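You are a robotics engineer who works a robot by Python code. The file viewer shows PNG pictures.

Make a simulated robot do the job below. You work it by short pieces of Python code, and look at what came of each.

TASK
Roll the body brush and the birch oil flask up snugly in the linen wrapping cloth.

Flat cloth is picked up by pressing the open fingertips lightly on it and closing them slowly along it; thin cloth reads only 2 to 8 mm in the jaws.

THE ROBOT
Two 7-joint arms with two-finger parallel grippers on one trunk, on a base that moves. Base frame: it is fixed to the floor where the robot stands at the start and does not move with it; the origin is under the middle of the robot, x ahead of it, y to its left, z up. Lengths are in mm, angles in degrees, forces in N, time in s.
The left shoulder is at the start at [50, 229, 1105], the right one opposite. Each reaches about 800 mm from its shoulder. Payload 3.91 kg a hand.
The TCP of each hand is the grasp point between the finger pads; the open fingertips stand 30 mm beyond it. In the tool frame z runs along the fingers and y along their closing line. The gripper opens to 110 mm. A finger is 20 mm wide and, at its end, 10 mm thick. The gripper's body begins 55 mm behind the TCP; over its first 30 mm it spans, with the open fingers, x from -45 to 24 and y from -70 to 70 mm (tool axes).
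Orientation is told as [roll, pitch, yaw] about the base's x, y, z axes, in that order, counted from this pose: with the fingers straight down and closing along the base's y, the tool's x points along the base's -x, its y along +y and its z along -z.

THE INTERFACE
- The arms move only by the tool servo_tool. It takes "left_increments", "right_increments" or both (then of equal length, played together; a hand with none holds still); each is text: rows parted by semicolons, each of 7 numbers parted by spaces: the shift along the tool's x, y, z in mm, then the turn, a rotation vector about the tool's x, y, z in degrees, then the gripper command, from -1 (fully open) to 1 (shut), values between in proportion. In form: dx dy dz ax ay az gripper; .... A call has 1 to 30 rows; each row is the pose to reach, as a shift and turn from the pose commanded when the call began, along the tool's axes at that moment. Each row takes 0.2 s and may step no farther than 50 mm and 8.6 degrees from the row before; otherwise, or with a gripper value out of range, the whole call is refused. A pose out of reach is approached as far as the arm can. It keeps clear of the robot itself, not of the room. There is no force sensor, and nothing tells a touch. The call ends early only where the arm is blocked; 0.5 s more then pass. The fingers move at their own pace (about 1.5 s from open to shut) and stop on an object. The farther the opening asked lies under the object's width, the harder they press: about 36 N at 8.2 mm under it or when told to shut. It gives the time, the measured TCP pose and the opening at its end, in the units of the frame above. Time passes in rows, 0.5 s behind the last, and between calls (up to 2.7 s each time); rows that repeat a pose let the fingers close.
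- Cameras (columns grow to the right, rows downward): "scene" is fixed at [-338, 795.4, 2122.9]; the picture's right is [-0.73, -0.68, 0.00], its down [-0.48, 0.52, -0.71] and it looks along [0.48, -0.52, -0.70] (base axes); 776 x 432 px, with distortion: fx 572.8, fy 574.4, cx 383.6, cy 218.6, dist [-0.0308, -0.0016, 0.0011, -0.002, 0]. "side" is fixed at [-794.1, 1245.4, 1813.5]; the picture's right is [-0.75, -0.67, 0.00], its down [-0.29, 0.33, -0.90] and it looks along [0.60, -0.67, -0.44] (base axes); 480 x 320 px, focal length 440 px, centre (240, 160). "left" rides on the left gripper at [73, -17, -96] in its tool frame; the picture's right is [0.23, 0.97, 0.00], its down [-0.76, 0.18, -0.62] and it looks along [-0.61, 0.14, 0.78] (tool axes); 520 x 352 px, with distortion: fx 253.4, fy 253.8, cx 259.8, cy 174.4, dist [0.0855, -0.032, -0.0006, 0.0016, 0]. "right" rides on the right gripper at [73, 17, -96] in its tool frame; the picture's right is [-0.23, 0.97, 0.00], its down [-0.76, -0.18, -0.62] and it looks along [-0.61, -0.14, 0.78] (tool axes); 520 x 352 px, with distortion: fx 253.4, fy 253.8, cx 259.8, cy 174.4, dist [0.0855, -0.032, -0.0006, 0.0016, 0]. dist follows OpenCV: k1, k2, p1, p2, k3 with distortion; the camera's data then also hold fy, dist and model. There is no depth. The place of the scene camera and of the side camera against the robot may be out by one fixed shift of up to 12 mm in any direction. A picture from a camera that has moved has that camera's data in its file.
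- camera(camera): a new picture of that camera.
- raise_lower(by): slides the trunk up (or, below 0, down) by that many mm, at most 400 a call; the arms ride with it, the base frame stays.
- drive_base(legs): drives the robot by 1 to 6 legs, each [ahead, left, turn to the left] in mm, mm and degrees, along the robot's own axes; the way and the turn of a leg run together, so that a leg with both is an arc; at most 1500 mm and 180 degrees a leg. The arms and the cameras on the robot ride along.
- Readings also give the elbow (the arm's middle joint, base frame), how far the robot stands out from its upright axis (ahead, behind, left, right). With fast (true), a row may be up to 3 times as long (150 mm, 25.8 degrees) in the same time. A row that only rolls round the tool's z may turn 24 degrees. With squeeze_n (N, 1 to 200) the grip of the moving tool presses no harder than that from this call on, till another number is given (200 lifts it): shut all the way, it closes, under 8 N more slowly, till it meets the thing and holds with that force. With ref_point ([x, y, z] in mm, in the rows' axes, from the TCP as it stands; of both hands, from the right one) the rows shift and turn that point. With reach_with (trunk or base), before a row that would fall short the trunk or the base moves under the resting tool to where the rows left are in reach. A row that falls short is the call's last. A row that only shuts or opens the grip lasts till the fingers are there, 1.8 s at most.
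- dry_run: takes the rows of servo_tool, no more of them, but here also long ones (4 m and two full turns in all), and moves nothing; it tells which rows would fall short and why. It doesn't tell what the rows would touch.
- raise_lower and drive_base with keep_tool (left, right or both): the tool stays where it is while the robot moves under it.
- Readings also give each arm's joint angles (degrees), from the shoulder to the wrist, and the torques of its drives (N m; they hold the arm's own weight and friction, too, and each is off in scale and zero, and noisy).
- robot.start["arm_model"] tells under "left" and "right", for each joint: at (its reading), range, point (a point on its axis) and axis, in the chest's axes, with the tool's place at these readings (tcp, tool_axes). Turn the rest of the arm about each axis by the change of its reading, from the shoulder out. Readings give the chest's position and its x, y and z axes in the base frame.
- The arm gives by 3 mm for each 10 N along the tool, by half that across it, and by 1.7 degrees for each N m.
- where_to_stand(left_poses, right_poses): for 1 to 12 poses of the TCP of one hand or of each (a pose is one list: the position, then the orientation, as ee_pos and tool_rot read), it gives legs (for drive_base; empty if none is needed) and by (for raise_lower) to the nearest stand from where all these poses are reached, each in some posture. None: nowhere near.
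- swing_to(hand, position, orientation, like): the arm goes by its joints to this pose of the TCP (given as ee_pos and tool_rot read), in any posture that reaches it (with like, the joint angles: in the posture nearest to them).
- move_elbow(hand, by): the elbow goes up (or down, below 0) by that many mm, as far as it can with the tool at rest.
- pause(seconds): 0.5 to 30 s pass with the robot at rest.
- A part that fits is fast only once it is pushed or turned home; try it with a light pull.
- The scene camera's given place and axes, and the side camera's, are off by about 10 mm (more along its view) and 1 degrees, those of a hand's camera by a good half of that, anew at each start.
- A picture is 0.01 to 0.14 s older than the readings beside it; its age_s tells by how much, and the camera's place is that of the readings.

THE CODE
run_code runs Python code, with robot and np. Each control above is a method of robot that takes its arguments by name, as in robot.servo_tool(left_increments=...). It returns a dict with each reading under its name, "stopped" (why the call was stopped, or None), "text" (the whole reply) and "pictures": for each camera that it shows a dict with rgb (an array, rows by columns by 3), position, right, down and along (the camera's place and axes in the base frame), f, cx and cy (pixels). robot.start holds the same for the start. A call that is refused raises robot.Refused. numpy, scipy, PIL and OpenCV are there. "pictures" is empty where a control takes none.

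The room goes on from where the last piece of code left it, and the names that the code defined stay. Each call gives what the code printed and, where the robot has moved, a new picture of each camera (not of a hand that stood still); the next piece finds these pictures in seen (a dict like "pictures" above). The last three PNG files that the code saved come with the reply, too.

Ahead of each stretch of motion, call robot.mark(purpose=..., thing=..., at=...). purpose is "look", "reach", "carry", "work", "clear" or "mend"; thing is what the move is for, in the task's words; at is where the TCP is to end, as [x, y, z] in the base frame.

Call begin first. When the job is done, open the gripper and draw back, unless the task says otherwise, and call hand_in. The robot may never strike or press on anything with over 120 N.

Request:
begin()

```text
The code runs in /workdir/runs/start0.
time_s: 0.0
left_ee_pos: [281.5, 435.1, 1095.5]
left_tool_rot: [0.0, 0.0, 0.0]
left_width: 110.1
left_joint angles: [34.8, 111.3, -11.5, 115.4, 117.2, -103.9, 20.1]
left_joint torques: [3.43, 7.98, 4.92, -2.55, -0.02, -0.04, 0.03]
left_elbow: [4.8, 519.7, 1205.0]
right_ee_pos: [418.2, 15.5, 1154.5]
right_tool_rot: [0.0, 0.0, 0.0]
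right_width: 110.1
right_joint angles: [111.4, 7.1, -73.2, 77.4, -72.0, 112.5, -102.8]
right_joint torques: [12.39, 0.09, 4.77, 0.58, 0.09, 0.18, -0.17]
right_elbow: [338.2, -249.8, 1223.6]
trunk travel left (down, up): [-325.0, 178.0]
robot x, y, heading: [-2.2, 0.6, 0.1]
stands out: [461.0, 295.0, 587.0, 314.0]
chest position: [0.4, -0.4, 1105.1]
chest axes: [[1.0, 0.0, 0.0], [0.0, 1.0, 0.0], [0.0, 0.0, 1.0]]
at 0 s; pictures: scene, right, left, side
```

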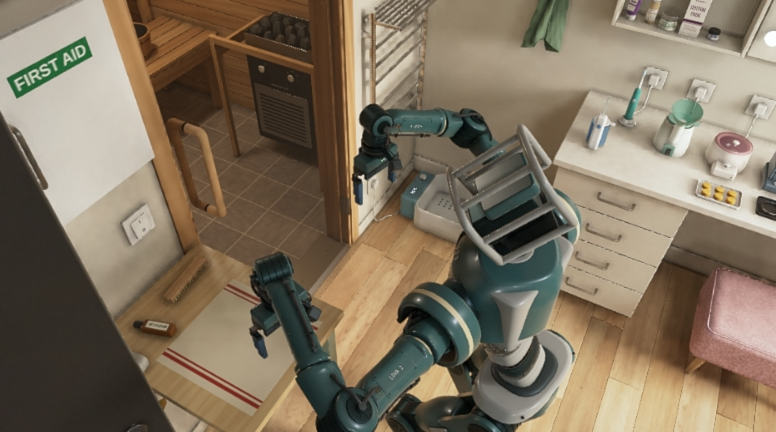

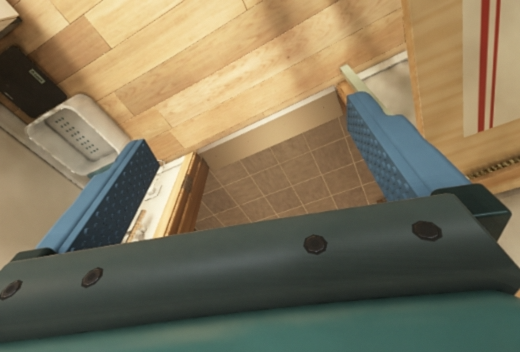

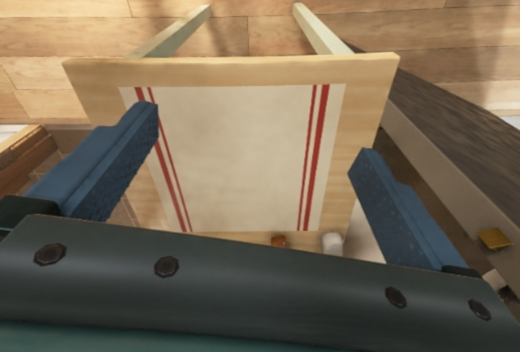

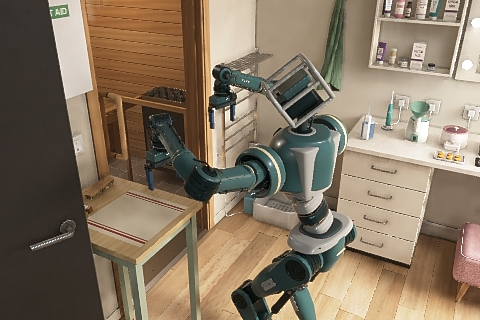

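```python
from PIL import Image
import json
print(robot.start.keys())
P=robot.start['pictures']
for k,v in P.items():
    print(k,{a:b for a,b in v.items() if a!='rgb'})
print(robot.start['arm_model'])
def up(img,box,s,name):
    im=Image.fromarray(np.asarray(img).astype(np.uint8)).crop(box)
    im=im.resize((im.width*s,im.height*s),Image.LANCZOS); im.save(name)
up(P['scene']['rgb'],(100,220,360,432),5,'a.png')
up(P['side']['rgb'],(60,150,220,280),6,'b.png')
up(P['left']['rgb'],(0,0,520,352),2,'c.png')
```

```text
dict_keys(['stopped', 'text', 'time_s', 'left_ee_pos', 'left_tool_rot', 'left_width', 'left_joint angles', 'left_joint torques', 'left_elbow', 'right_ee_pos', 'right_tool_rot', 'right_width', 'right_joint angles', 'right_joint torques', 'right_elbow', 'trunk travel left (down, up)', 'robot x, y, heading', 'stands out', 'chest position', 'chest axes', 'pictures', 'arm_model'])
scene {'position': array([-338. ,  795.4, 2122.9]), 'right': array([-0.7319, -0.6815,  0.    ]), 'down': array([-0.4797,  0.5152, -0.7103]), 'along': array([ 0.484 , -0.5198, -0.7039]), 'f': 572.8, 'cx': 383.6, 'cy': 218.6, 'fy': 574.4, 'dist': array([-0.0308, -0.0016,  0.0011, -0.002 ,  0.    ]), 'model': 'radial', 'age_s': 0.041}
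right {'position': array([ 343.1,   32.7, 1248.7]), 'right': array([ 2.281e-01,  9.736e-01, -3.000e-04]), 'down': array([ 0.7618, -0.1783,  0.6228]), 'along': array([ 0.6064, -0.1423, -0.7824]), 'f': 253.4, 'cx': 259.8, 'cy': 174.4, 'fy': 253.8, 'dist': array([ 0.0855, -0.032 , -0.0006,  0.0016,  0.    ]), 'model': 'radial', 'age_s': 0.018}
left {'position': array([ 207.6,  421. , 1192.3]), 'right': array([-2.274e-01,  9.738e-01, -1.000e-04]), 'down': array([0.761 , 0.1777, 0.624 ]), 'along': array([ 0.6077,  0.1418, -0.7815]), 'f': 253.4, 'cx': 259.8, 'cy': 174.4, 'fy': 253.8, 'dist': array([ 0.0855, -0.032 , -0.0006,  0.0016,  0.    ]), 'model': 'radial', 'age_s': 0.027}
side {'position': array([-794.1, 1245.4, 1813.5]), 'right': array([-0.7455, -0.6665,  0.    ]), 'down': array([-0.2942,  0.3291, -0.8973]), 'along': array([ 0.598 , -0.6689, -0.4415]), 'f': 439.6, 'cx': 240.0, 'cy': 160.0, 'age_s': 0.022}
{'left': {'at': [34.79, 111.29, -11.49, 115.39, 117.2, -103.85, 20.14], 'range': [[-66.0, 170.0], [-23.0, 147.0], [-147.0, 147.0], [2.0, 144.0], [-164.0, 164.0], [-115.0, 115.0], [-172.0, 172.0]], 'point': [[50.0, 164.6, 0.0], [50.0, 229.0, 0.0], [30.7, 315.7, 27.7], [4.0, 519.3, 100.6], [95.6, 504.7, 132.4], [281.5, 436.5, 181.3], [281.5, 436.5, 126.3]], 'axis': [[0.0, -1.0, 0.0], [0.8213, 0.0, 0.5706], [0.2071, -0.9318, -0.2982], [0.3574, 0.3558, -0.8635], [-0.9115, 0.3342, -0.2395], [-0.3443, -0.9389, 0.0], [-0.0001, 0.0, 1.0]], 'slides': [False, False, False, False, False, False, False], 'tcp': [281.6, 436.5, -8.7], 'tool_axes': [[-1.0, -0.0001, -0.0001], [-0.0001, 1.0, 0.0], [0.0001, 0.0, -1.0]]}, 'right': {'at': [111.39, 7.05, -73.22, 77.4, -72.01, 112.53, -102.85], 'range': [[-66.0, 170.0], [-23.0, 147.0], [-147.0, 147.0], [2.0, 144.0], [-164.0, 164.0], [-115.0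, 115.0], [-172.0, 172.0]], 'point': [[50.0, -164.6, 0.0], [50.0, -229.0, 0.0], [135.9, -240.4, 33.7], [336.5, -248.1, 118.4], [374.3, -168.2, 160.9], [416.2, 15.6, 239.1], [416.2, 15.6, 184.1]], 'axis': [[0.0, -1.0, 0.0], [0.3647, 0.0, -0.9311], [0.9241, -0.1228, 0.362], [-0.3822, -0.2865, 0.8785], [0.2056, 0.9005, 0.3832], [-0.9749, 0.2226, 0.0], [0.0, 0.0, -1.0]], 'slides': [False, False, False, False, False, False, False], 'tcp': [416.2, 15.5, 49.1], 'tool_axes': [[-1.0, 0.0002, 0.0], [0.0002, 1.0, 0.0], [0.0, 0.0, -1.0]]}}
at 0 s; pictures: a.png, b.png, c.png
```

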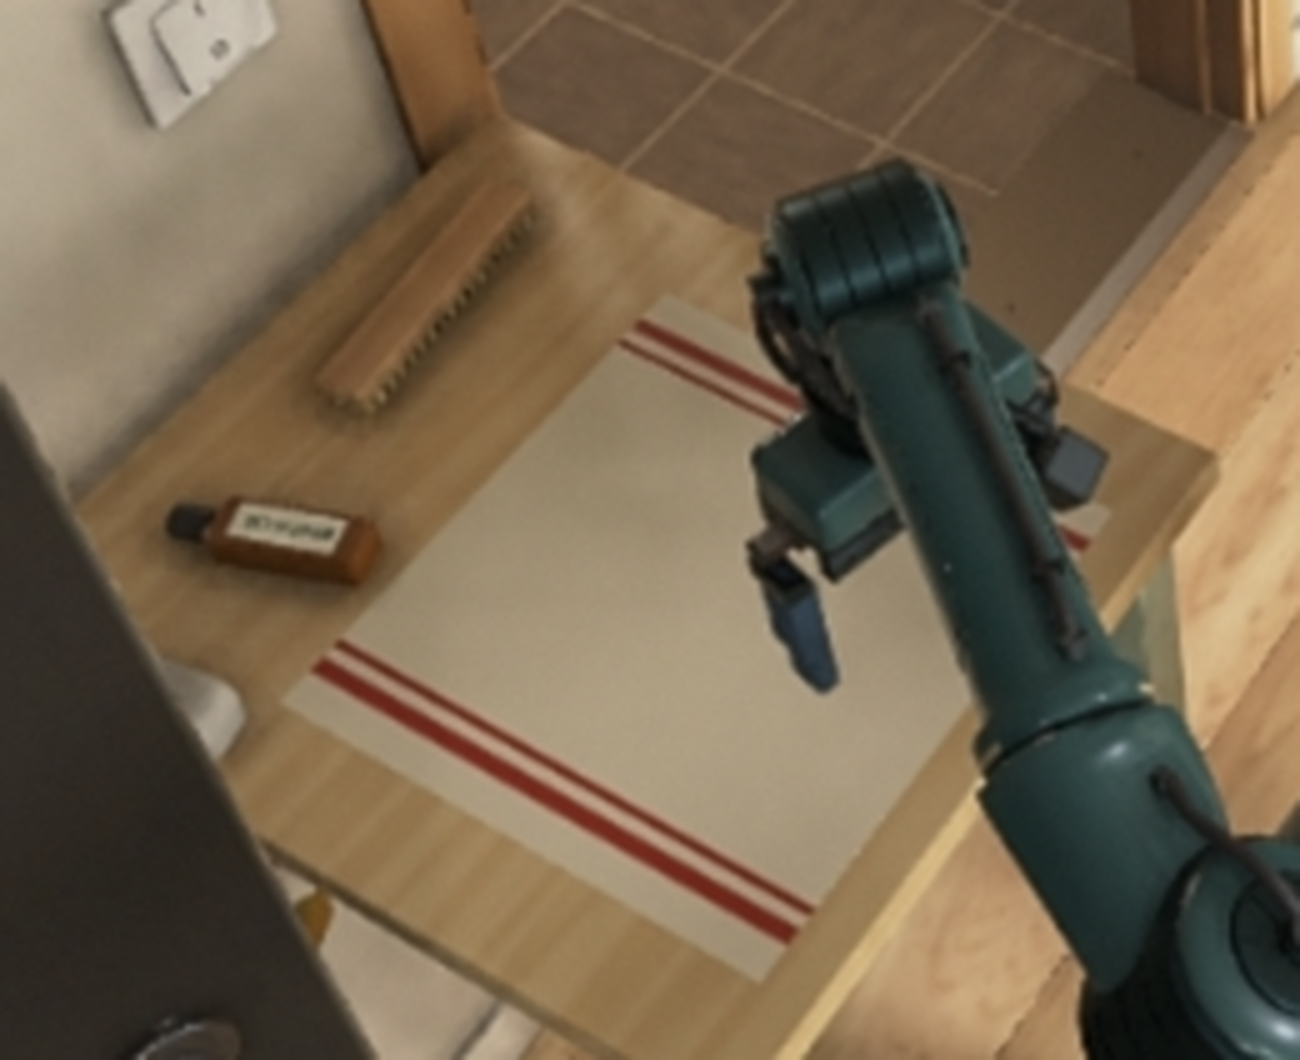

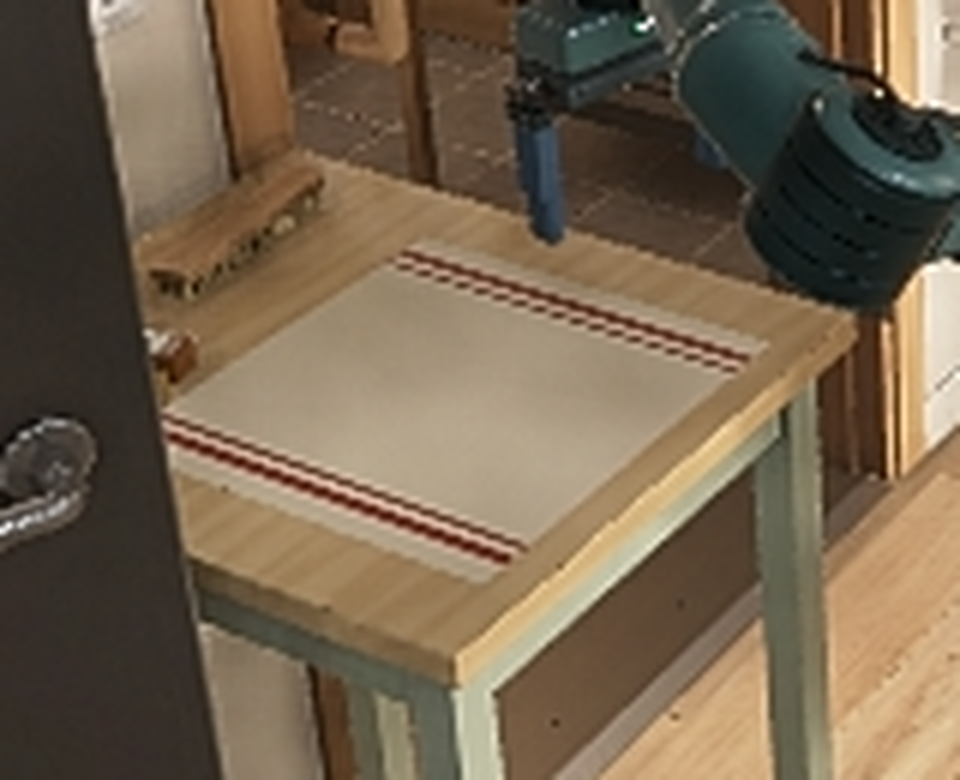

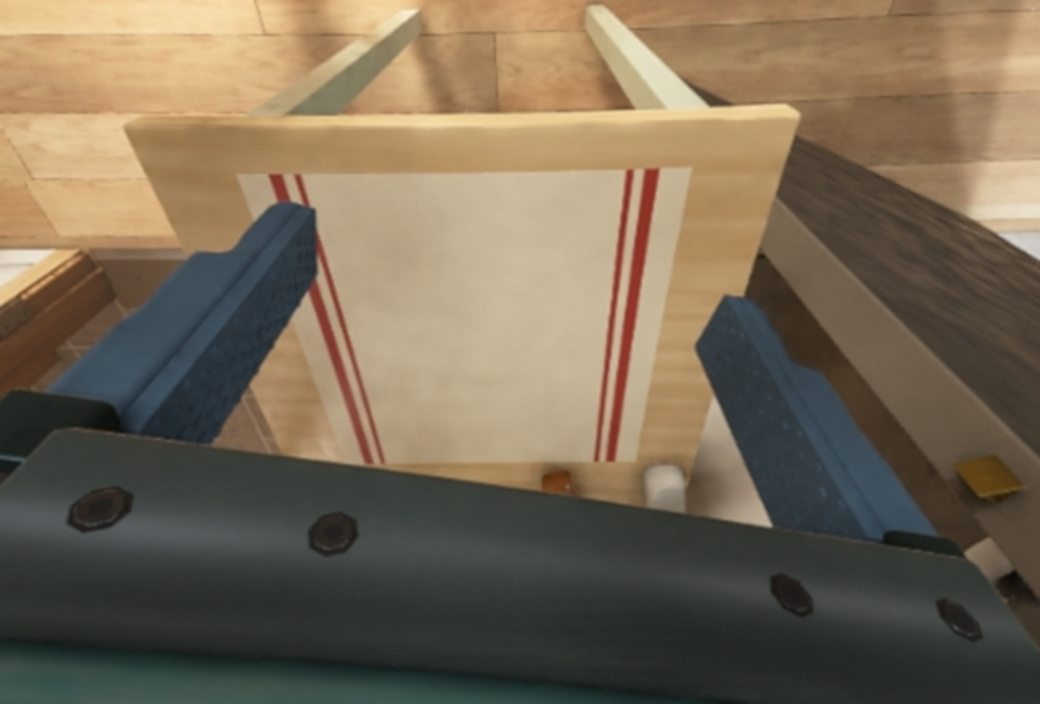

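```python
import cv2
def KD(c):
    K=np.array([[c['f'],0,c['cx']],[0,c.get('fy',c['f']),c['cy']],[0,0,1.]])
    D=np.array(c.get('dist',np.zeros(5)),float)
    return K,D
def ray(c,u,v):
    K,D=KD(c)
    p=cv2.undistortPointsIter(np.array([[[u,v]]],float),K,D,None,None,(3,100,1e-9))[0,0]
    d=p[0]*np.array(c['right'])+p[1]*np.array(c['down'])+np.array(c['along'])
    return np.array(c['position'],float),d/np.linalg.norm(d)
def onz(c,u,v,z):
    o,d=ray(c,u,v); return o+d*(z-o[2])/d[2]
def tri(obs):
    A=np.zeros((3,3));b=np.zeros(3);R=[]
    for c,u,v in obs:
        o,d=ray(c,u,v);M=np.eye(3)-np.outer(d,d);A+=M;b+=M@o;R.append((o,M))
    p=np.linalg.solve(A,b)
    return p.round(1),[round(float(np.linalg.norm(M@(p-o))),1) for o,M in R]
def proj(c,p):
    K,D=KD(c); p=np.atleast_2d(np.array(p,float))-np.array(c['position'])
    q=np.stack([p@np.array(c['right']),p@np.array(c['down']),p@np.array(c['along'])],1)
    return cv2.projectPoints(q,np.zeros(3),np.zeros(3),K,D)[0][:,0]
S,SD,L=P['scene'],P['side'],P['left']
sa=lambda x,y:(S,100+x/5-.5,220+y/5-.5)
sb=lambda x,y:(SD,60+x/6-.5,150+y/6-.5)
sc=lambda x,y:(L,x/2-.5,y/2-.5)
print('NR',tri([sa(1112,512),sb(770,345),sc(238,174)]),tri([sa(1112,512),sc(238,174)]))
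print('NL',tri([sa(765,983),sb(490,583),sc(692,167)]),tri([sa(765,983),sc(692,167)]))
print('FL',tri([sa(283,702),sc(637,461)]))
print('FR',tri([sa(668,293),sb(420,240)]))
print('table NR',tri([sa(1217,457),sb(857,316),sc(137,130)]))
print('table NL',tri([sb(455,655),sc(798,118)]))
for z in (780,800,820,840,860):
    print(z,[onz(*o,z).round(0)[:2] for o in (sa(1112,512),sa(765,983),sa(283,702),sa(668,293))],[onz(*o,z).round(0)[:2] for o in (sc(238,174),sc(692,167),sc(637,461))])
```

```text
NR (array([374.5, 262.6, 858.7]), [10.6, 5.2, 9.0]) (array([312. , 318.1, 981.8]), [7.6, 7.6])
NL (array([296.4, 549.9, 867.5]), [8.2, 5.6, 3.5]) (array([295.4, 550. , 876.9]), [5.0, 5.0])
FL (array([591.7, 626.8, 862. ]), [11.0, 11.0])
FR (array([691.1, 319.9, 842.5]), [3.7, 3.7])
table NR (array([362.7, 198. , 853.3]), [10.5, 8.9, 12.7])
table NL (array([254.8, 600.6, 863.3]), [0.3, 0.3])
780 [array([431., 224.]), array([350., 532.]), array([666., 611.]), array([744., 299.])] [array([405., 235.]), array([316., 586.]), array([668., 678.])]
800 [array([420., 233.]), array([340., 536.]), array([651., 613.]), array([728., 307.])] [array([396., 244.]), array([311., 578.]), array([646., 665.])]
820 [array([409., 241.]), array([330., 540.]), array([636., 616.]), array([712., 314.])] [array([386., 253.]), array([306., 570.]), array([623., 653.])]
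840 [array([397., 250.]), array([320., 544.]), array([621., 619.]), array([696., 321.])] [array([376., 262.]), array([300., 562.]), array([601., 640.])]
860 [array([386., 258.]), array([309., 548.]), array([606., 622.]), array([680., 329.])] [array([367., 271.]), array([295., 554.]), array([579., 628.])]
at 0 s; pictures: none, as the robot has not moved
```

```python
np.set_printoptions(suppress=True,precision=1,linewidth=160)
print('brush top',[onz(*sa(*p),890) for p in [(490,183),(530,192),(352,398),(318,378)]])
print('brush tri',tri([sa(530,192),sb(322,172)]),tri([sa(352,398),sb(190,283)]),tri([sa(318,378),sb(150,268)]))
print('flask',[onz(*sa(*p),882) for p in [(232,497),(375,520),(355,565),(212,540),(168,520)]])
print('white',[onz(*sa(*p),880) for p in [(165,660),(235,690),(205,730)]])
print('table far',[onz(*sa(*p),860) for p in [(500,118),(75,505),(262,838),(630,1055),(1217,457)]])
# dark slab's edge
for c,pts in ((S,[(0,112),(100,297),(174,431)]),(SD,[(53,0),(77,160),(103,319)])):
    for p in pts:
        o,d=ray(c,*p); print(o[:2],np.degrees(np.arctan2(d[1],d[0])),d[2])
print('handle',tri([(S,142,428),(SD,68,228)]))
for z in (0,400,860,1000):
    print(z,[onz(*sc(*p),z) for p in [(700,90),(800,137),(1040,250),(780,200),(1040,490)]])
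print('legs',onz(*sc(412,15),0),onz(*sc(595,10),0))
up(P['scene']['rgb'],(0,0,400,432),3,'a.png')
up(P['side']['rgb'],(0,0,480,320),3,'b.png')
up(P['scene']['rgb'],(120,245,220,350),12,'c.png')
```

```text
brush top [array([797.1, 360.8, 890. ]), array([774.5, 349.1, 890. ]), array([721.1, 499.9, 890. ]), array([746.3, 505.1, 890. ])]
brush tri (array([784. , 339.5, 874.1]), [5.8, 5.8]) (array([733.6, 487. , 865.3]), [10.3, 10.3]) (array([758.4, 496.8, 870.9]), [5.5, 5.5])
flask [array([717.7, 577. , 882. ]), array([650.1, 533.3, 882. ]), array([633.5, 555.8, 882. ]), array([701.3, 598.4, 882. ]), array([729.3, 607.7, 882. ])]
white [array([655.8, 652.3, 880. ]), array([614.6, 637.2, 880. ]), array([605.4, 659.4, 880. ])]
table far [array([864.5, 316.3, 860. ]), array([793.4, 633.6, 860. ]), array([547. , 669.4, 860. ]), array([326.7, 612.2, 860. ]), array([370.4, 195.5, 860. ])]
[-338.   795.4] -8.244125461411203 -0.46611950970135535
[-338.   795.4] -8.0101386023081 -0.712008901027366
[-338.   795.4] -7.697019253861088 -0.8578138235665522
[-794.1 1245.4] -26.298027610979418 -0.10027319062701591
[-794.1 1245.4] -25.749721005500376 -0.413969644296511
[-794.1 1245.4] -25.297253291861075 -0.6912941096613553
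handle (array([ 378.7,  748. , 1006.6]), [1.1, 1.1])
0 [array([372.6, 844.7,   0. ]), array([ 413.1, 1099.1,    0. ]), array([ 534.6, 1819.1,    0. ]), array([ 549.9, 1135.4,    0. ]), array([1339.6, 2603.8,    0. ])]
400 [array([317.2, 702.5, 400. ]), array([344.2, 871.6, 400. ]), array([ 424.9, 1350. ,  400. ]), array([435.1, 895.8, 400. ]), array([ 959.8, 1871.5,  400. ])]
860 [array([253.6, 539.1, 860. ]), array([264.9, 610. , 860. ]), array([298.7, 810.6, 860. ]), array([303. , 620.1, 860. ]), array([ 523.1, 1029.4,  860. ])]
1000 [array([ 234.2,  489.3, 1000. ]), array([ 240.7,  530.4, 1000. ]), array([ 260.3,  646.5, 1000. ]), array([ 262.8,  536.2, 1000. ]), array([ 390.2,  773.1, 1000. ])]
legs [378.3 244.6   0. ] [290.4 586.3   0. ]
at 0 s; pictures: a.png, b.png, c.png
```

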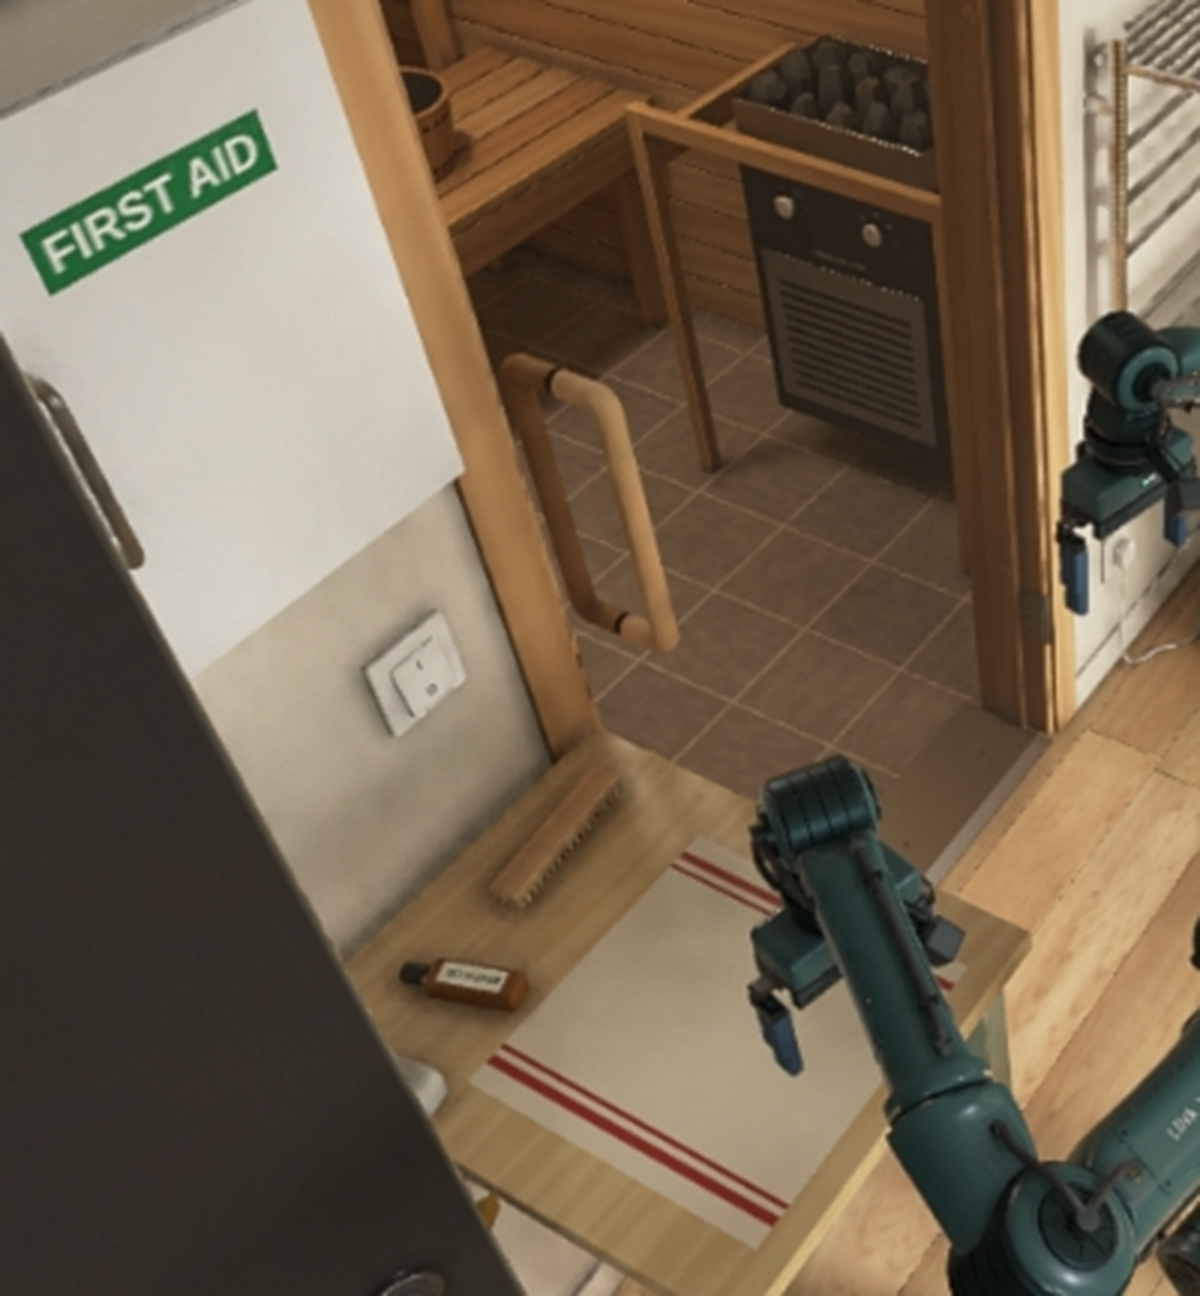

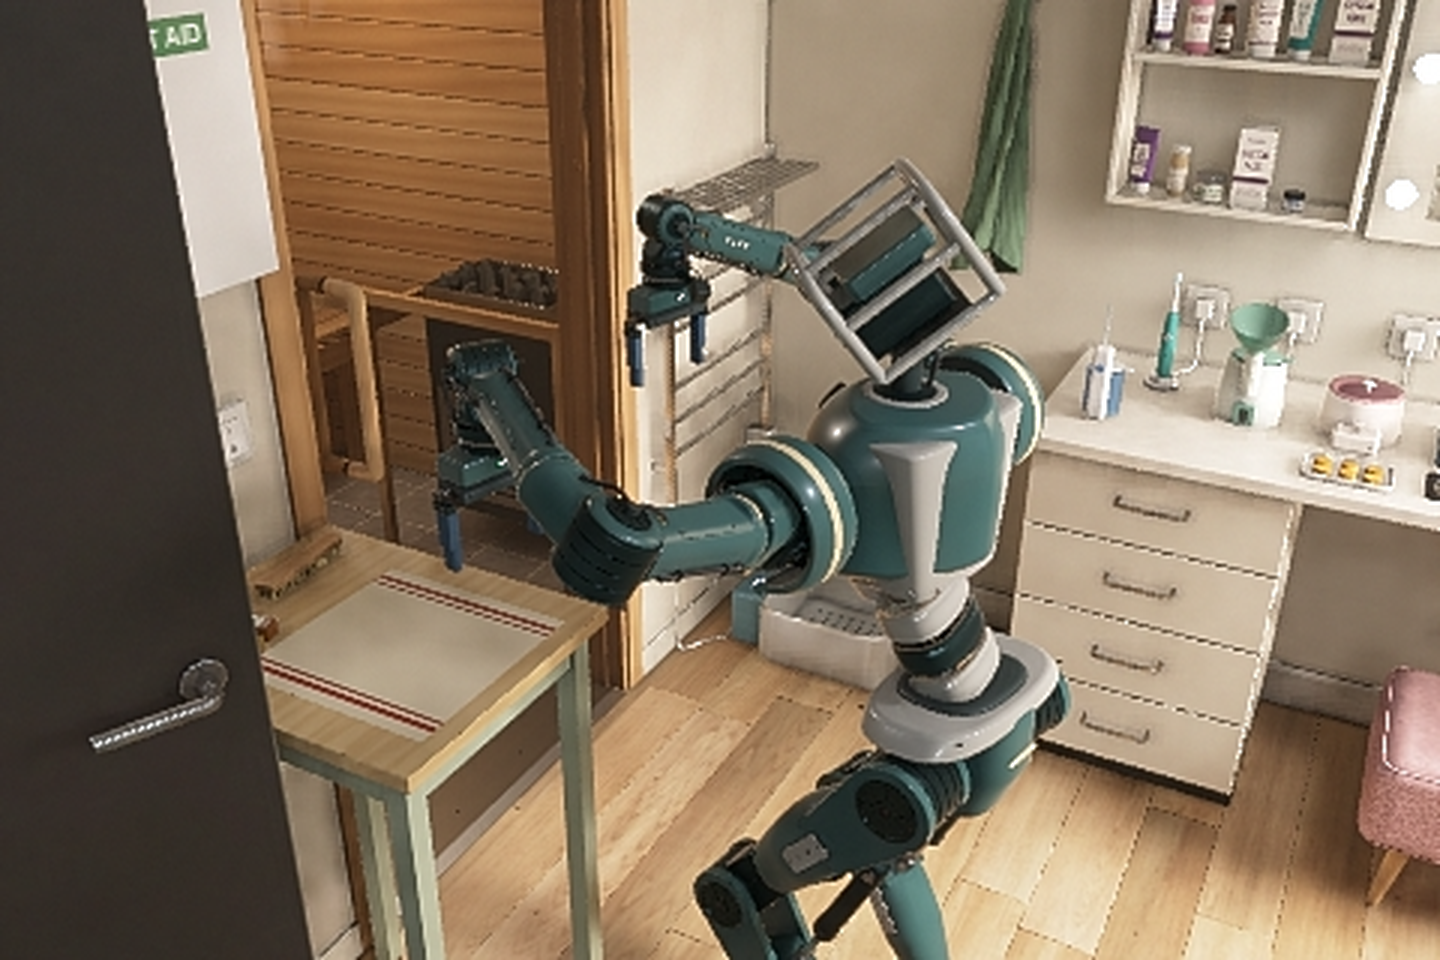

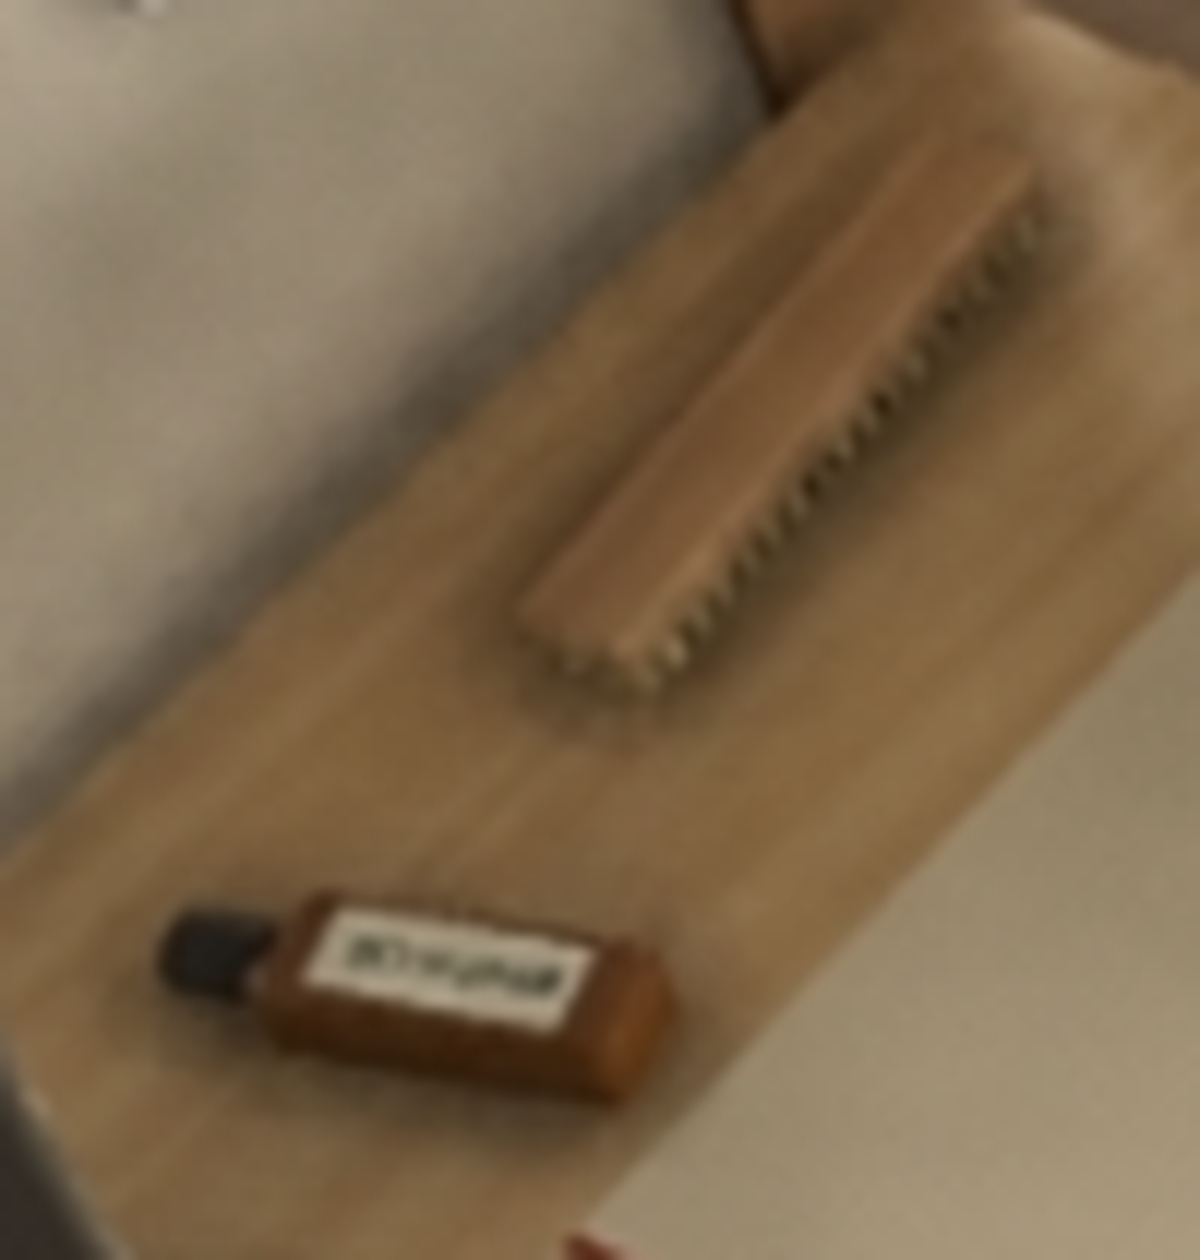

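```python
from scipy.spatial.transform import Rotation as Rot
TH=14.5; C0=np.array([485.,447.]); ZT=860.
U=np.array([np.cos(np.radians(TH)),np.sin(np.radians(TH))]); V=np.array([-U[1],U[0]])
def W(u,v,h=0): return np.r_[C0+u*U+v*V,ZT+h]
def T(p): d=np.array(p)[:2]-C0; return np.array([d@U,d@V,p[2]-ZT])
R0=np.diag([-1.,1,-1])
def Rm(rpy): return Rot.from_euler('xyz',rpy,degrees=True).as_matrix()@R0
def rpy(R): return Rot.from_matrix(R@R0.T).as_euler('xyz',degrees=True)
def pose(p,r): return [float(x) for x in list(p)+list(r)]
Lf=[pose(W(u,85,h),[0,0,TH-90]) for u,h in ((-135,30),(135,30),(0,120))]
Rf=[pose(W(u,-85,h),[0,0,TH+90]) for u,h in ((-135,30),(135,30),(0,120))]
brush=[760,428,892]; flask=[676,566,892]
def ws(**k):
    try:
        r=robot.where_to_stand(**k); print(r['text'])
    except Exception as e: print('ERR',e)
ws(left_poses=Lf,right_poses=Rf)
ws(left_poses=Lf+[pose(flask,[0,-35,35])],right_poses=Rf+[pose(brush,[0,0,109])])
ws(left_poses=[pose(flask,[0,0,35]),pose(brush,[0,0,109-180])])
ws(left_poses=[pose(flask,[0,-30,35]),pose(brush,[0,0,109])])
ws(right_poses=[pose(brush,[0,0,109])])
up(P['scene']['rgb'],(330,280,630,432),4,'a.png')
up(P['side']['rgb'],(180,200,400,320),5,'b.png')
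```

```text
legs: None
by: None
legs: None
by: None
legs: [[525.0, -75.0, 0.0]]
by: 0.0
legs: [[375.0, -150.0, 0.0]]
by: 0.0
legs: [[525.0, -75.0, 0.0], [0.0, 0.0, 90.0]]
by: 0.0
at 0 s; pictures: scene, side, a.png, b.png
```

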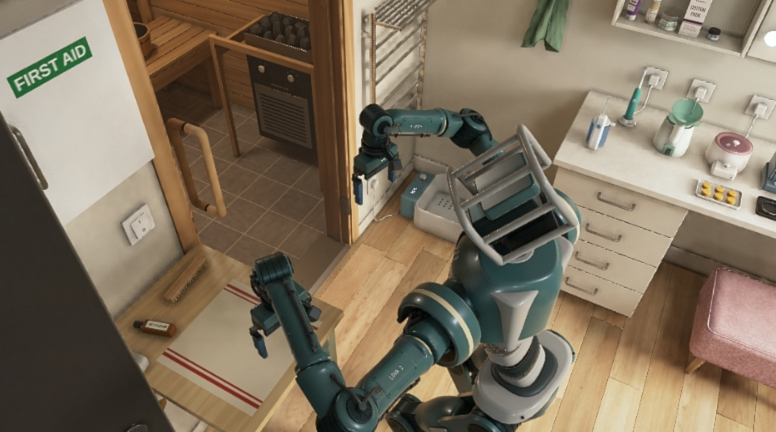

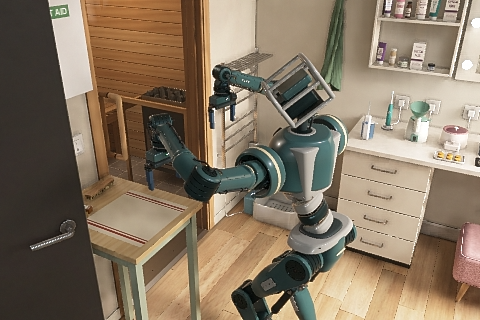

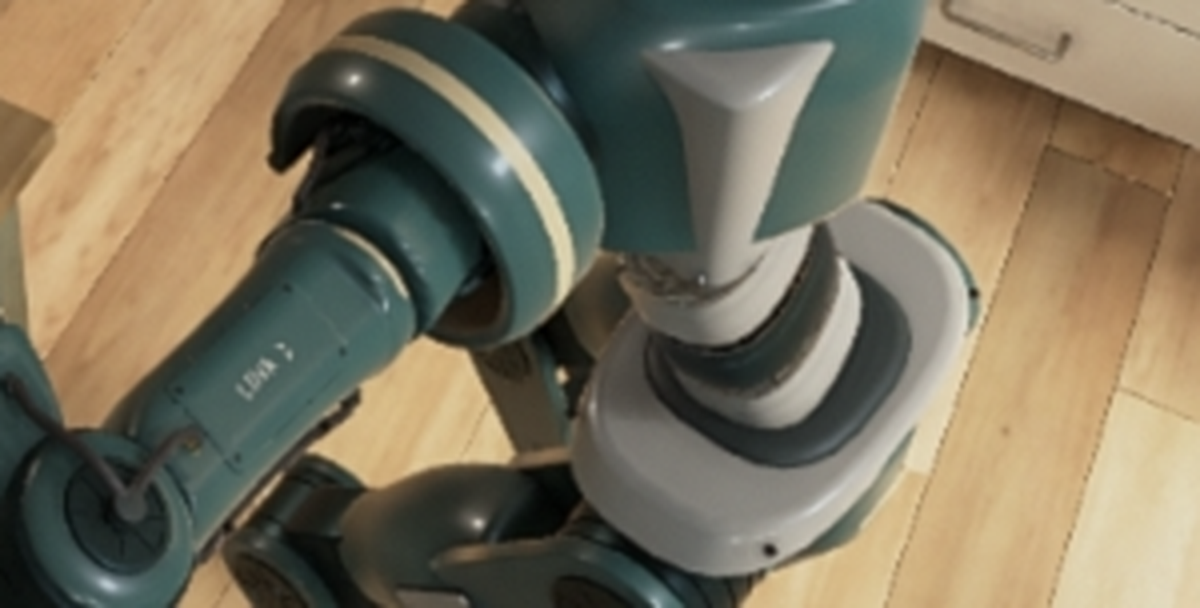

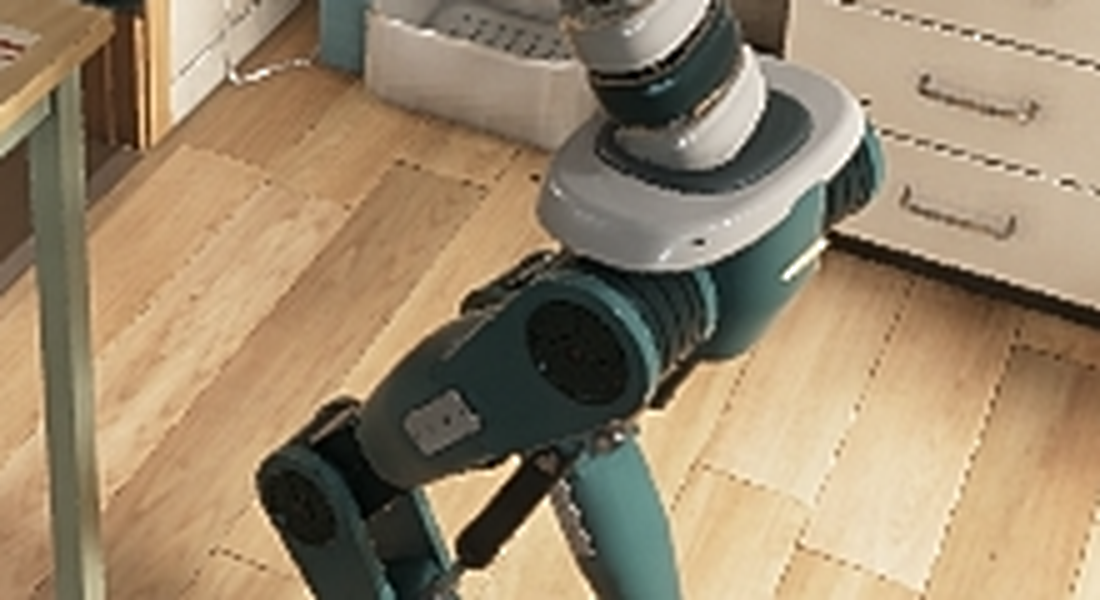

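```python
from scipy.optimize import least_squares
AM=robot.start['arm_model']
def fk(side,q):
    m=AM[side]; R=np.eye(3); t=np.zeros(3); pts=[]
    for i in range(7):
        a=np.array(m['axis'][i]);a=a/np.linalg.norm(a); p=np.array(m['point'][i])
        pts.append(R@p+t)
        Ri=Rot.from_rotvec(a*np.radians(q[i]-m['at'][i])).as_matrix()
        t=R@(p-Ri@p)+t; R=R@Ri
    return R@np.array(m['tcp'])+t, R@np.array(m['tool_axes']).T, np.array(pts)
for s in ('left','right'):
    q=list(AM[s]['at'])
    for e in (2,10,20,30,40,60):
        q[3]=e; p,R,pts=fk(s,q); print(s,e,np.linalg.norm(pts[5]-pts[1]).round(0),end='; ')
    print()
def ws(**k):
    r=robot.where_to_stand(**k); return r['legs'],r['by']
for uf in (-135,-60,0,40,80,110,135):
    Lf=[pose(W(u,80,h),[0,0,TH-90]) for u,h in ((-135,30),(uf,30))]
    Rf=[pose(W(u,-80,h),[0,0,TH+90]) for u,h in ((-135,30),(uf,30))]
    print(uf,ws(left_poses=Lf,right_poses=Rf))
```

```text
left 2 611.0; left 10 611.0; left 20 608.0; left 30 600.0; left 40 587.0; left 60 548.0; 
right 2 611.0; right 10 611.0; right 20 608.0; right 30 600.0; right 40 587.0; right 60 548.0; 
-135 ([[0.0, 225.0, 0.0]], 0.0)
-60 ([[0.0, 300.0, 0.0]], 0.0)
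0 ([[0.0, 300.0, 0.0], [0.0, 0.0, 15.0]], 0.0)
40 ([[0.0, 375.0, 0.0], [0.0, 0.0, 15.0]], 0.0)
80 ([[0.0, 375.0, 0.0], [0.0, 0.0, 15.0]], 0.0)
110 (None, None)
135 (None, None)
at 0 s; pictures: scene, side
```

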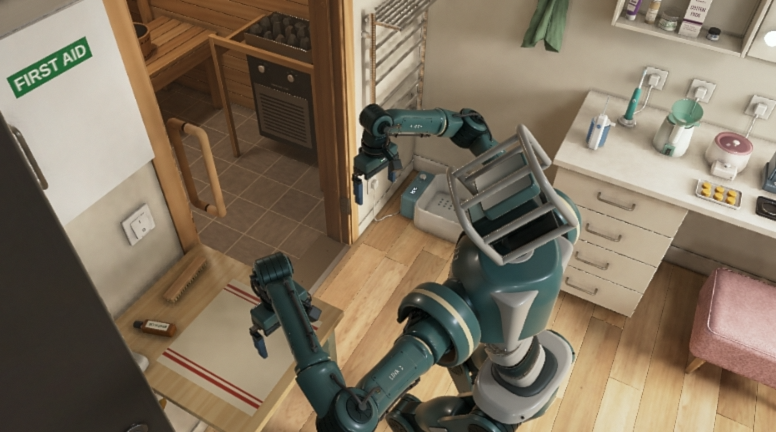

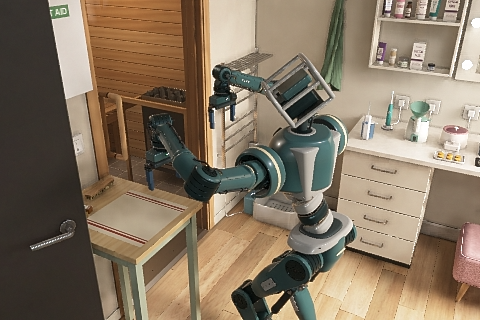

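```python
print('knee',tri([(S,330+262/4,280+570/4),(SD,180+300/5,200+505/5)]))
print('hip',tri([(S,330+605/4,280+598/4),(SD,180+575/5,200+350/5)]))
for u in (0,60,120,180,240,300): print('left cam top edge on floor',onz(L,u,0,0),onz(L,u,0,150))
for u in (260,400,519): print('right cam top',onz(P['right'],u,0,0))
for u in (300,350,400,600,650): print('scene bottom',onz(S,u,431,0))
for u in (180,220,330,360): print('side bottom',onz(SD,u,319,0))
for p in [(-2000,0,1),(500,0,1)]: pass
```

```text
knee (array([193.7, 154.6, 392.9]), [9.4, 9.4])
hip (array([-75.8, 137.9, 708.7]), [4.8, 4.8])
left cam top edge on floor [ 543.  -505.2    0. ] [ 500.8 -388.7  150. ]
left cam top edge on floor [ 490.2 -286.9    0. ] [ 454.6 -197.8  150. ]
left cam top edge on floor [435.1 -70.    0. ] [406.5  -8.2 150. ]
left cam top edge on floor [379.8 148.9   0. ] [358.1 183.1 150. ]
left cam top edge on floor [326.  370.4   0. ] [311.1 376.8 150. ]
left cam top edge on floor [274.9 592.9   0. ] [266.4 571.3 150. ]
right cam top [447.    8.1   0. ]
right cam top [581.1 544.4   0. ]
right cam top [693.9 990.9   0. ]
scene bottom [568.4 292.6   0. ]
scene bottom [427.9 161.6   0. ]
scene bottom [287.   30.7   0. ]
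scene bottom [-282.3 -492.9    0. ]
scene bottom [-427.  -624.6    0. ]
side bottom [610.5 159.    0. ]
side bottom [450.   15.5   0. ]
side bottom [   8.3 -379.4    0. ]
side bottom [-112.1 -487.     0. ]
at 0 s; pictures: none, as the robot has not moved
```

```python
from scipy.spatial.transform import Slerp
last=robot.start
CMD={s:[np.array(last[s+'_ee_pos'],float),Rm(last[s+'_tool_rot']),110.] for s in ('left','right')}
def g_of(w): return float(np.clip(1-2*w/110.,-1,1))
def rowtxt(side,poses):
    p0,Rr,_=CMD[side]; out=[]
    for p,R,w in poses:
        d=Rr.T@(np.array(p)-p0); a=Rot.from_matrix(Rr.T@R).as_rotvec(degrees=True)
        out.append(' '.join('%.3f'%x for x in list(d)+list(a)+[g_of(w)]))
    return '; '.join(out)
def dry(side,poses):
    r=robot.dry_run(**{side+'_increments':rowtxt(side,poses)}); return r['text']
for x in (590,610,625,640):
    print(x,'L',dry('left',[(np.array([400,150,1000.]),Rm([0,0,-90]),40),(np.array([x,140,890.]),Rm([0,0,-90]),40)]))
for x in (570,590,605,620):
    print(x,'R',dry('right',[(np.array([400,-50,1000.]),Rm([0,0,90]),40),(np.array([x,-10,890.]),Rm([0,0,90]),40)]))
print('brush',dry('right',[(np.array([414,-233,1000.]),Rm([0,0,0]),40),(np.array([560,-490,892.]),Rm([0,0,62]),40)]))
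print('flask',dry('right',[(np.array([414,-233,1000.]),Rm([0,0,0]),40),(np.array([633,-292,892.]),Rm([0,-25,-12]),40)]))
print(Rm([0,-25,0])[:,2])
```

```text
590 L left hand would fall short: row 2 (row 2: joint 1, 2 at its end (1 is at the shoulder); short by 127.0 mm and 0.0 degrees; another posture of the arm reaches the last pose; with reach_with the robot looks for a place from which the rows are in reach)
610 L left hand would fall short: row 2 (row 2: joint 1, 2 at its end (1 is at the shoulder); short by 146.0 mm and 0.0 degrees; another posture of the arm reaches the last pose; with reach_with the robot looks for a place from which the rows are in reach)
625 L left hand would fall short: row 2 (row 2: joint 1, 2 at its end (1 is at the shoulder); short by 159.0 mm and 0.0 degrees; another posture of the arm reaches the last pose; with reach_with the robot looks for a place from which the rows are in reach)
640 L left hand would fall short: row 2 (row 2: joint 1, 2 at its end (1 is at the shoulder); short by 173.0 mm and 0.0 degrees; another posture of the arm reaches the last pose; with reach_with the robot looks for a place from which the rows are in reach)
570 R right hand would fall short: row 1, 2 (row 1: joint 6, 7 at its end (1 is at the shoulder); short by 25.0 mm and 14.0 degrees; another posture of the arm reaches the last pose; with reach_with the robot looks for a place from which the rows are in reach)
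590 R right hand would fall short: row 1, 2 (row 1: joint 6, 7 at its end (1 is at the shoulder); short by 25.0 mm and 14.0 degrees; another posture of the arm reaches the last pose; with reach_with the robot looks for a place from which the rows are in reach)
605 R right hand would fall short: row 1, 2 (row 1: joint 6, 7 at its end (1 is at the shoulder); short by 25.0 mm and 14.0 degrees; another posture of the arm reaches the last pose; with reach_with the robot looks for a place from which the rows are in reach)
620 R right hand would fall short: row 1, 2 (row 1: joint 6, 7 at its end (1 is at the shoulder); short by 25.0 mm and 14.0 degrees; another posture of the arm reaches the last pose; with reach_with the robot looks for a place from which the rows are in reach)
brush right hand would fall short: row 2 (row 2: joint 7 at its end (1 is at the shoulder); short by 180.0 mm and 36.0 degrees; another posture of the arm reaches the last pose; with reach_with the robot looks for a place from which the rows are in reach)
flask every row is in reach
[ 0.4  0.  -0.9]
at 0 s; pictures: scene, side
```

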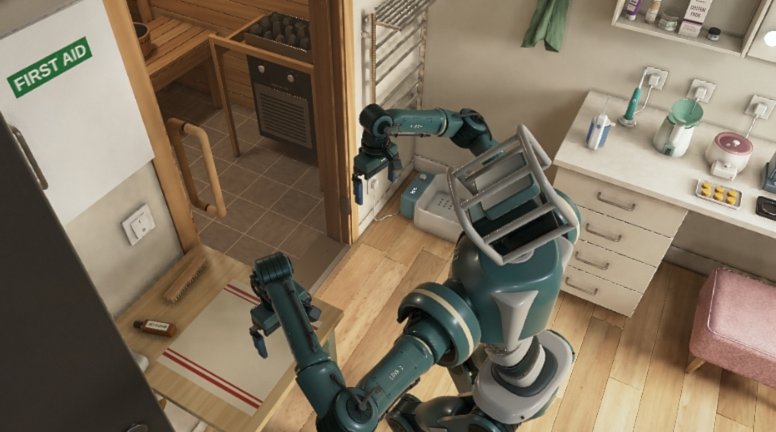

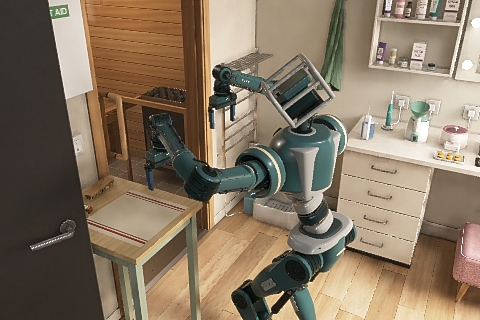

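```python
CH=np.array([0,0,1105.])
def ik(side,p,R,q0,wq=1e-2,swivel=None):
    rng=np.array(AM[side]['range'],float)
    def f(q):
        pp,RR,pts=fk(side,q)
        r=[(pp-(p-CH)),Rot.from_matrix(RR@R.T).as_rotvec(degrees=True)*3,wq*(q-q0)]
        if swivel is not None: r.append([swv(side,pts)-swivel])
        return np.concatenate(r)
    s=least_squares(f,np.clip(q0,rng[:,0]+.1,rng[:,1]-.1),bounds=(rng[:,0],rng[:,1]))
    return s.x,np.linalg.norm(s.fun[:6])
def swv(side,pts):
    s,e,w=pts[1],pts[3],pts[5]; a=(w-s)/np.linalg.norm(w-s)
    upv=np.array([0,0,1.])-a*a[2]; upv/=np.linalg.norm(upv)
    out=np.cross(upv,a)*(1 if side=='left' else -1)
    return np.degrees(np.arctan2((e-s)@upv,(e-s)@out))   # 0 = elbow sideways, 90 = up
def torob(p,R,st):
    Z=Rot.from_euler('z',st[2],degrees=True).as_matrix()
    return Z.T@(np.array(p)-np.array([st[0],st[1],0])),Z.T@R
def towor(p,st):
    Z=Rot.from_euler('z',st[2],degrees=True).as_matrix()
    return Z@(np.array(p)+CH)+np.array([st[0],st[1],0])
st1=list(W(-475,-30)[:2])+[TH+33]; st2=list(W(-465,-70)[:2])+[TH]
def show(side,name,p,r,st,seeds,sw=(0,30,60)):
    pr,Rr=torob(p,Rm(r),st)
    for q0 in seeds:
        for s in sw:
            q,e=ik(side,pr,Rr,np.array(q0,float),swivel=s)
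            pts=fk(side,q)[2]
            print(side,name,s,'err %.0f'%e,q.round(0),'elbow(u,v,h)',T(towor(pts[3],st)).round(0),'sw %.0f'%swv(side,pts))
sR=[[90,20,-80,50,-80,90,-100],[90,20,-80,50,80,-90,80]]
sL=[[90,20,80,50,80,90,100],[90,20,80,50,-80,-90,-80],[90,20,-80,50,100,-90,20]]
show('right','flask',flask,[0,-25,35],st1,sR,(20,))
show('right','flaskplace',W(-23,7,30),[0,-25,TH+90],st1,sR,(20,))
show('right','brush',W(262,-137,30),[0,0,109],st1,sR,(20,))
show('right','brush180',W(262,-137,30),[0,0,-71],st1,sR,(20,))
for u in (-125,0,130):
    show('right','fold%d'%u,W(u,-72,30),[0,0,TH+90],st2,sR,(20,))
    show('left','fold%d'%u,W(u,72,30),[0,0,TH-90],st2,sL,(20,))
```

```text
right flask 20 err 0 [ 101.   40. -116.   75.  -98.   57. -127.] elbow(u,v,h) [  -1. -215.  282.] sw 20
right flask 20 err 0 [ 101.   40. -116.   75.   82.  -57.   53.] elbow(u,v,h) [  -1. -215.  282.] sw 20
right flaskplace 20 err 12 [ 124.   63. -139.  128.  -95.   42. -172.] elbow(u,v,h) [ -48. -346.  319.] sw 22
right flaskplace 20 err 0 [ 122.   64. -137.  126.   92.  -44.   -2.] elbow(u,v,h) [ -49. -352.  311.] sw 20
right brush 20 err 126 [ 119.   56. -147.   93. -113.   50. -172.] elbow(u,v,h) [ -31. -312.  320.] sw 34
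right brush 20 err 0 [  98.   49. -116.   48.  107.  -80.  -65.] elbow(u,v,h) [  -6. -264.  268.] sw 20
right brush180 20 err 0 [  98.   49. -116.   48.  -73.   80.  -66.] elbow(u,v,h) [  -6. -264.  268.] sw 20
right brush180 20 err 0 [  98.   49. -116.   48.  107.  -80.  114.] elbow(u,v,h) [  -6. -264.  268.] sw 20
right fold-125 20 err 5 [ 104.   14. -108.  114.  -84.   72. -172.] elbow(u,v,h) [-117. -357.  312.] sw 19
right fold-125 20 err 0 [ 104.   14. -109.  113.   98.  -71.    5.] elbow(u,v,h) [-118. -357.  315.] sw 20
left fold-125 20 err 114 [132. -23. 147. 126.  77.  67.  12.] elbow(u,v,h) [-188.   48.  426.] sw 129
left fold-125 20 err 114 [ 132.  -23.  147.  126. -103.  -67. -168.] elbow(u,v,h) [-188.   48.  426.] sw 129
left fold-125 20 err 0 [ 110.   41. -118.  128.   94.  -70.   -8.] elbow(u,v,h) [-182.  349.  322.] sw 20
right fold0 20 err 53 [ 104.   12. -111.   99.  -92.   69. -172.] elbow(u,v,h) [-115. -347.  310.] sw 22
right fold0 20 err 0 [ 101.   11. -109.   86.  103.  -74.  -19.] elbow(u,v,h) [-112. -340.  298.] sw 20
left fold0 20 err 80 [ 25.  -8. -16. 109. 164. 115.  98.] elbow(u,v,h) [-270.  111.  -25.] sw -90
left fold0 20 err 0 [ 105.   34. -114.  100.  100.  -72.  -28.] elbow(u,v,h) [-154.  315.  307.] sw 20
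left fold0 20 err 0 [ 105.   34. -115.  100.  100.  -72.  -28.] elbow(u,v,h) [-154.  315.  307.] sw 20
right fold130 20 err 99 [ 106.    6. -122.   82.  -96.   55. -172.] elbow(u,v,h) [-114. -317.  318.] sw 33
right fold130 20 err 0 [  94.   -5. -109.   37.  108.  -81.  -49.] elbow(u,v,h) [-108. -251.  259.] sw 20
left fold130 20 err 38 [ 57. -12.  -5.  58. 164. 115.  96.] elbow(u,v,h) [-149.   92.   99.] sw -92
left fold130 20 err 0 [  97.   18. -111.   58.  106.  -78.  -53.] elbow(u,v,h) [-116.  236.  277.] sw 20
left fold130 20 err 0 [  97.   18. -111.   58.  106.  -78.  -53.] elbow(u,v,h) [-116.  236.  277.] sw 20
at 0 s; pictures: none, as the robot has not moved
```

```python
def sync(r,sides=('left','right')):
    for s in sides:
        CMD[s][0]=np.array(r[s+'_ee_pos'],float); CMD[s][1]=Rm(r[s+'_tool_rot'])
def rep(r):
    global last; last=r
    print('t',r['time_s'],'stopped',r['stopped'],'base',r['robot x, y, heading'],'out',r['stands out'],'chest',r['chest position'])
    for s in ('left','right'):
        print(' ',s,r[s+'_ee_pos'],r[s+'_tool_rot'],'w',r[s+'_width'],'uvh',T(r[s+'_ee_pos']),'elbow',T(r[s+'_elbow']).round(0),'q',r[s+'_joint angles'])
hp=np.array([440,-230,1080.]); hr=[0,-5,-24.5]
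q,e=ik('right',hp,Rm(hr),np.array([110,30,-115,100,90,-60,60.]),swivel=15); print(q,e)
q0=np.array(AM['right']['at'])
for t in np.linspace(0,1,7): print(fk('right',q0+(q-q0)*t)[0]+CH)
robot.mark(purpose='reach',thing='birch oil flask',at=[676,566,892])
r=robot.swing_to(hand='right',position=list(map(float,hp)),orientation=hr,like=[float(x) for x in q]); rep(r); sync(r)
```

```text
[ 130.5   47.6 -112.   103.4  112.8  -91.8   75.6] 0.0011991796542795417
[ 416.2   15.5 1154.1]
[ 368.3   90.2 1191.1]
[ 380.4  123.8 1287.1]
[ 479.6   86.1 1349.7]
[ 582.8  -19.2 1300.3]
[ 575.1 -141.8 1169.9]
[ 440. -230. 1080.]
t 5.2 stopped None base [-2.2, 0.6, 0.1] out [483.0, 295.0, 587.0, 514.0] chest [-0.9, 0.1, 1104.0]
  left [281.4, 435.1, 1095.6] [0.0, 0.0, 0.0] w 110.1 uvh [-200.1   39.5  235.6] elbow [-448.  191.  345.] q [34.7, 111.3, -11.3, 115.3, 117.2, -104.0, 20.2]
  right [439.0, -229.8, 1079.1] [0.0, -5.0, -24.6] w 110.1 uvh [-214.  -643.7  219.1] elbow [-475. -793.  391.] q [133.1, 46.9, -115.4, 103.4, 114.2, -90.1, 74.9]
at 5 s; pictures: scene, right, side
```

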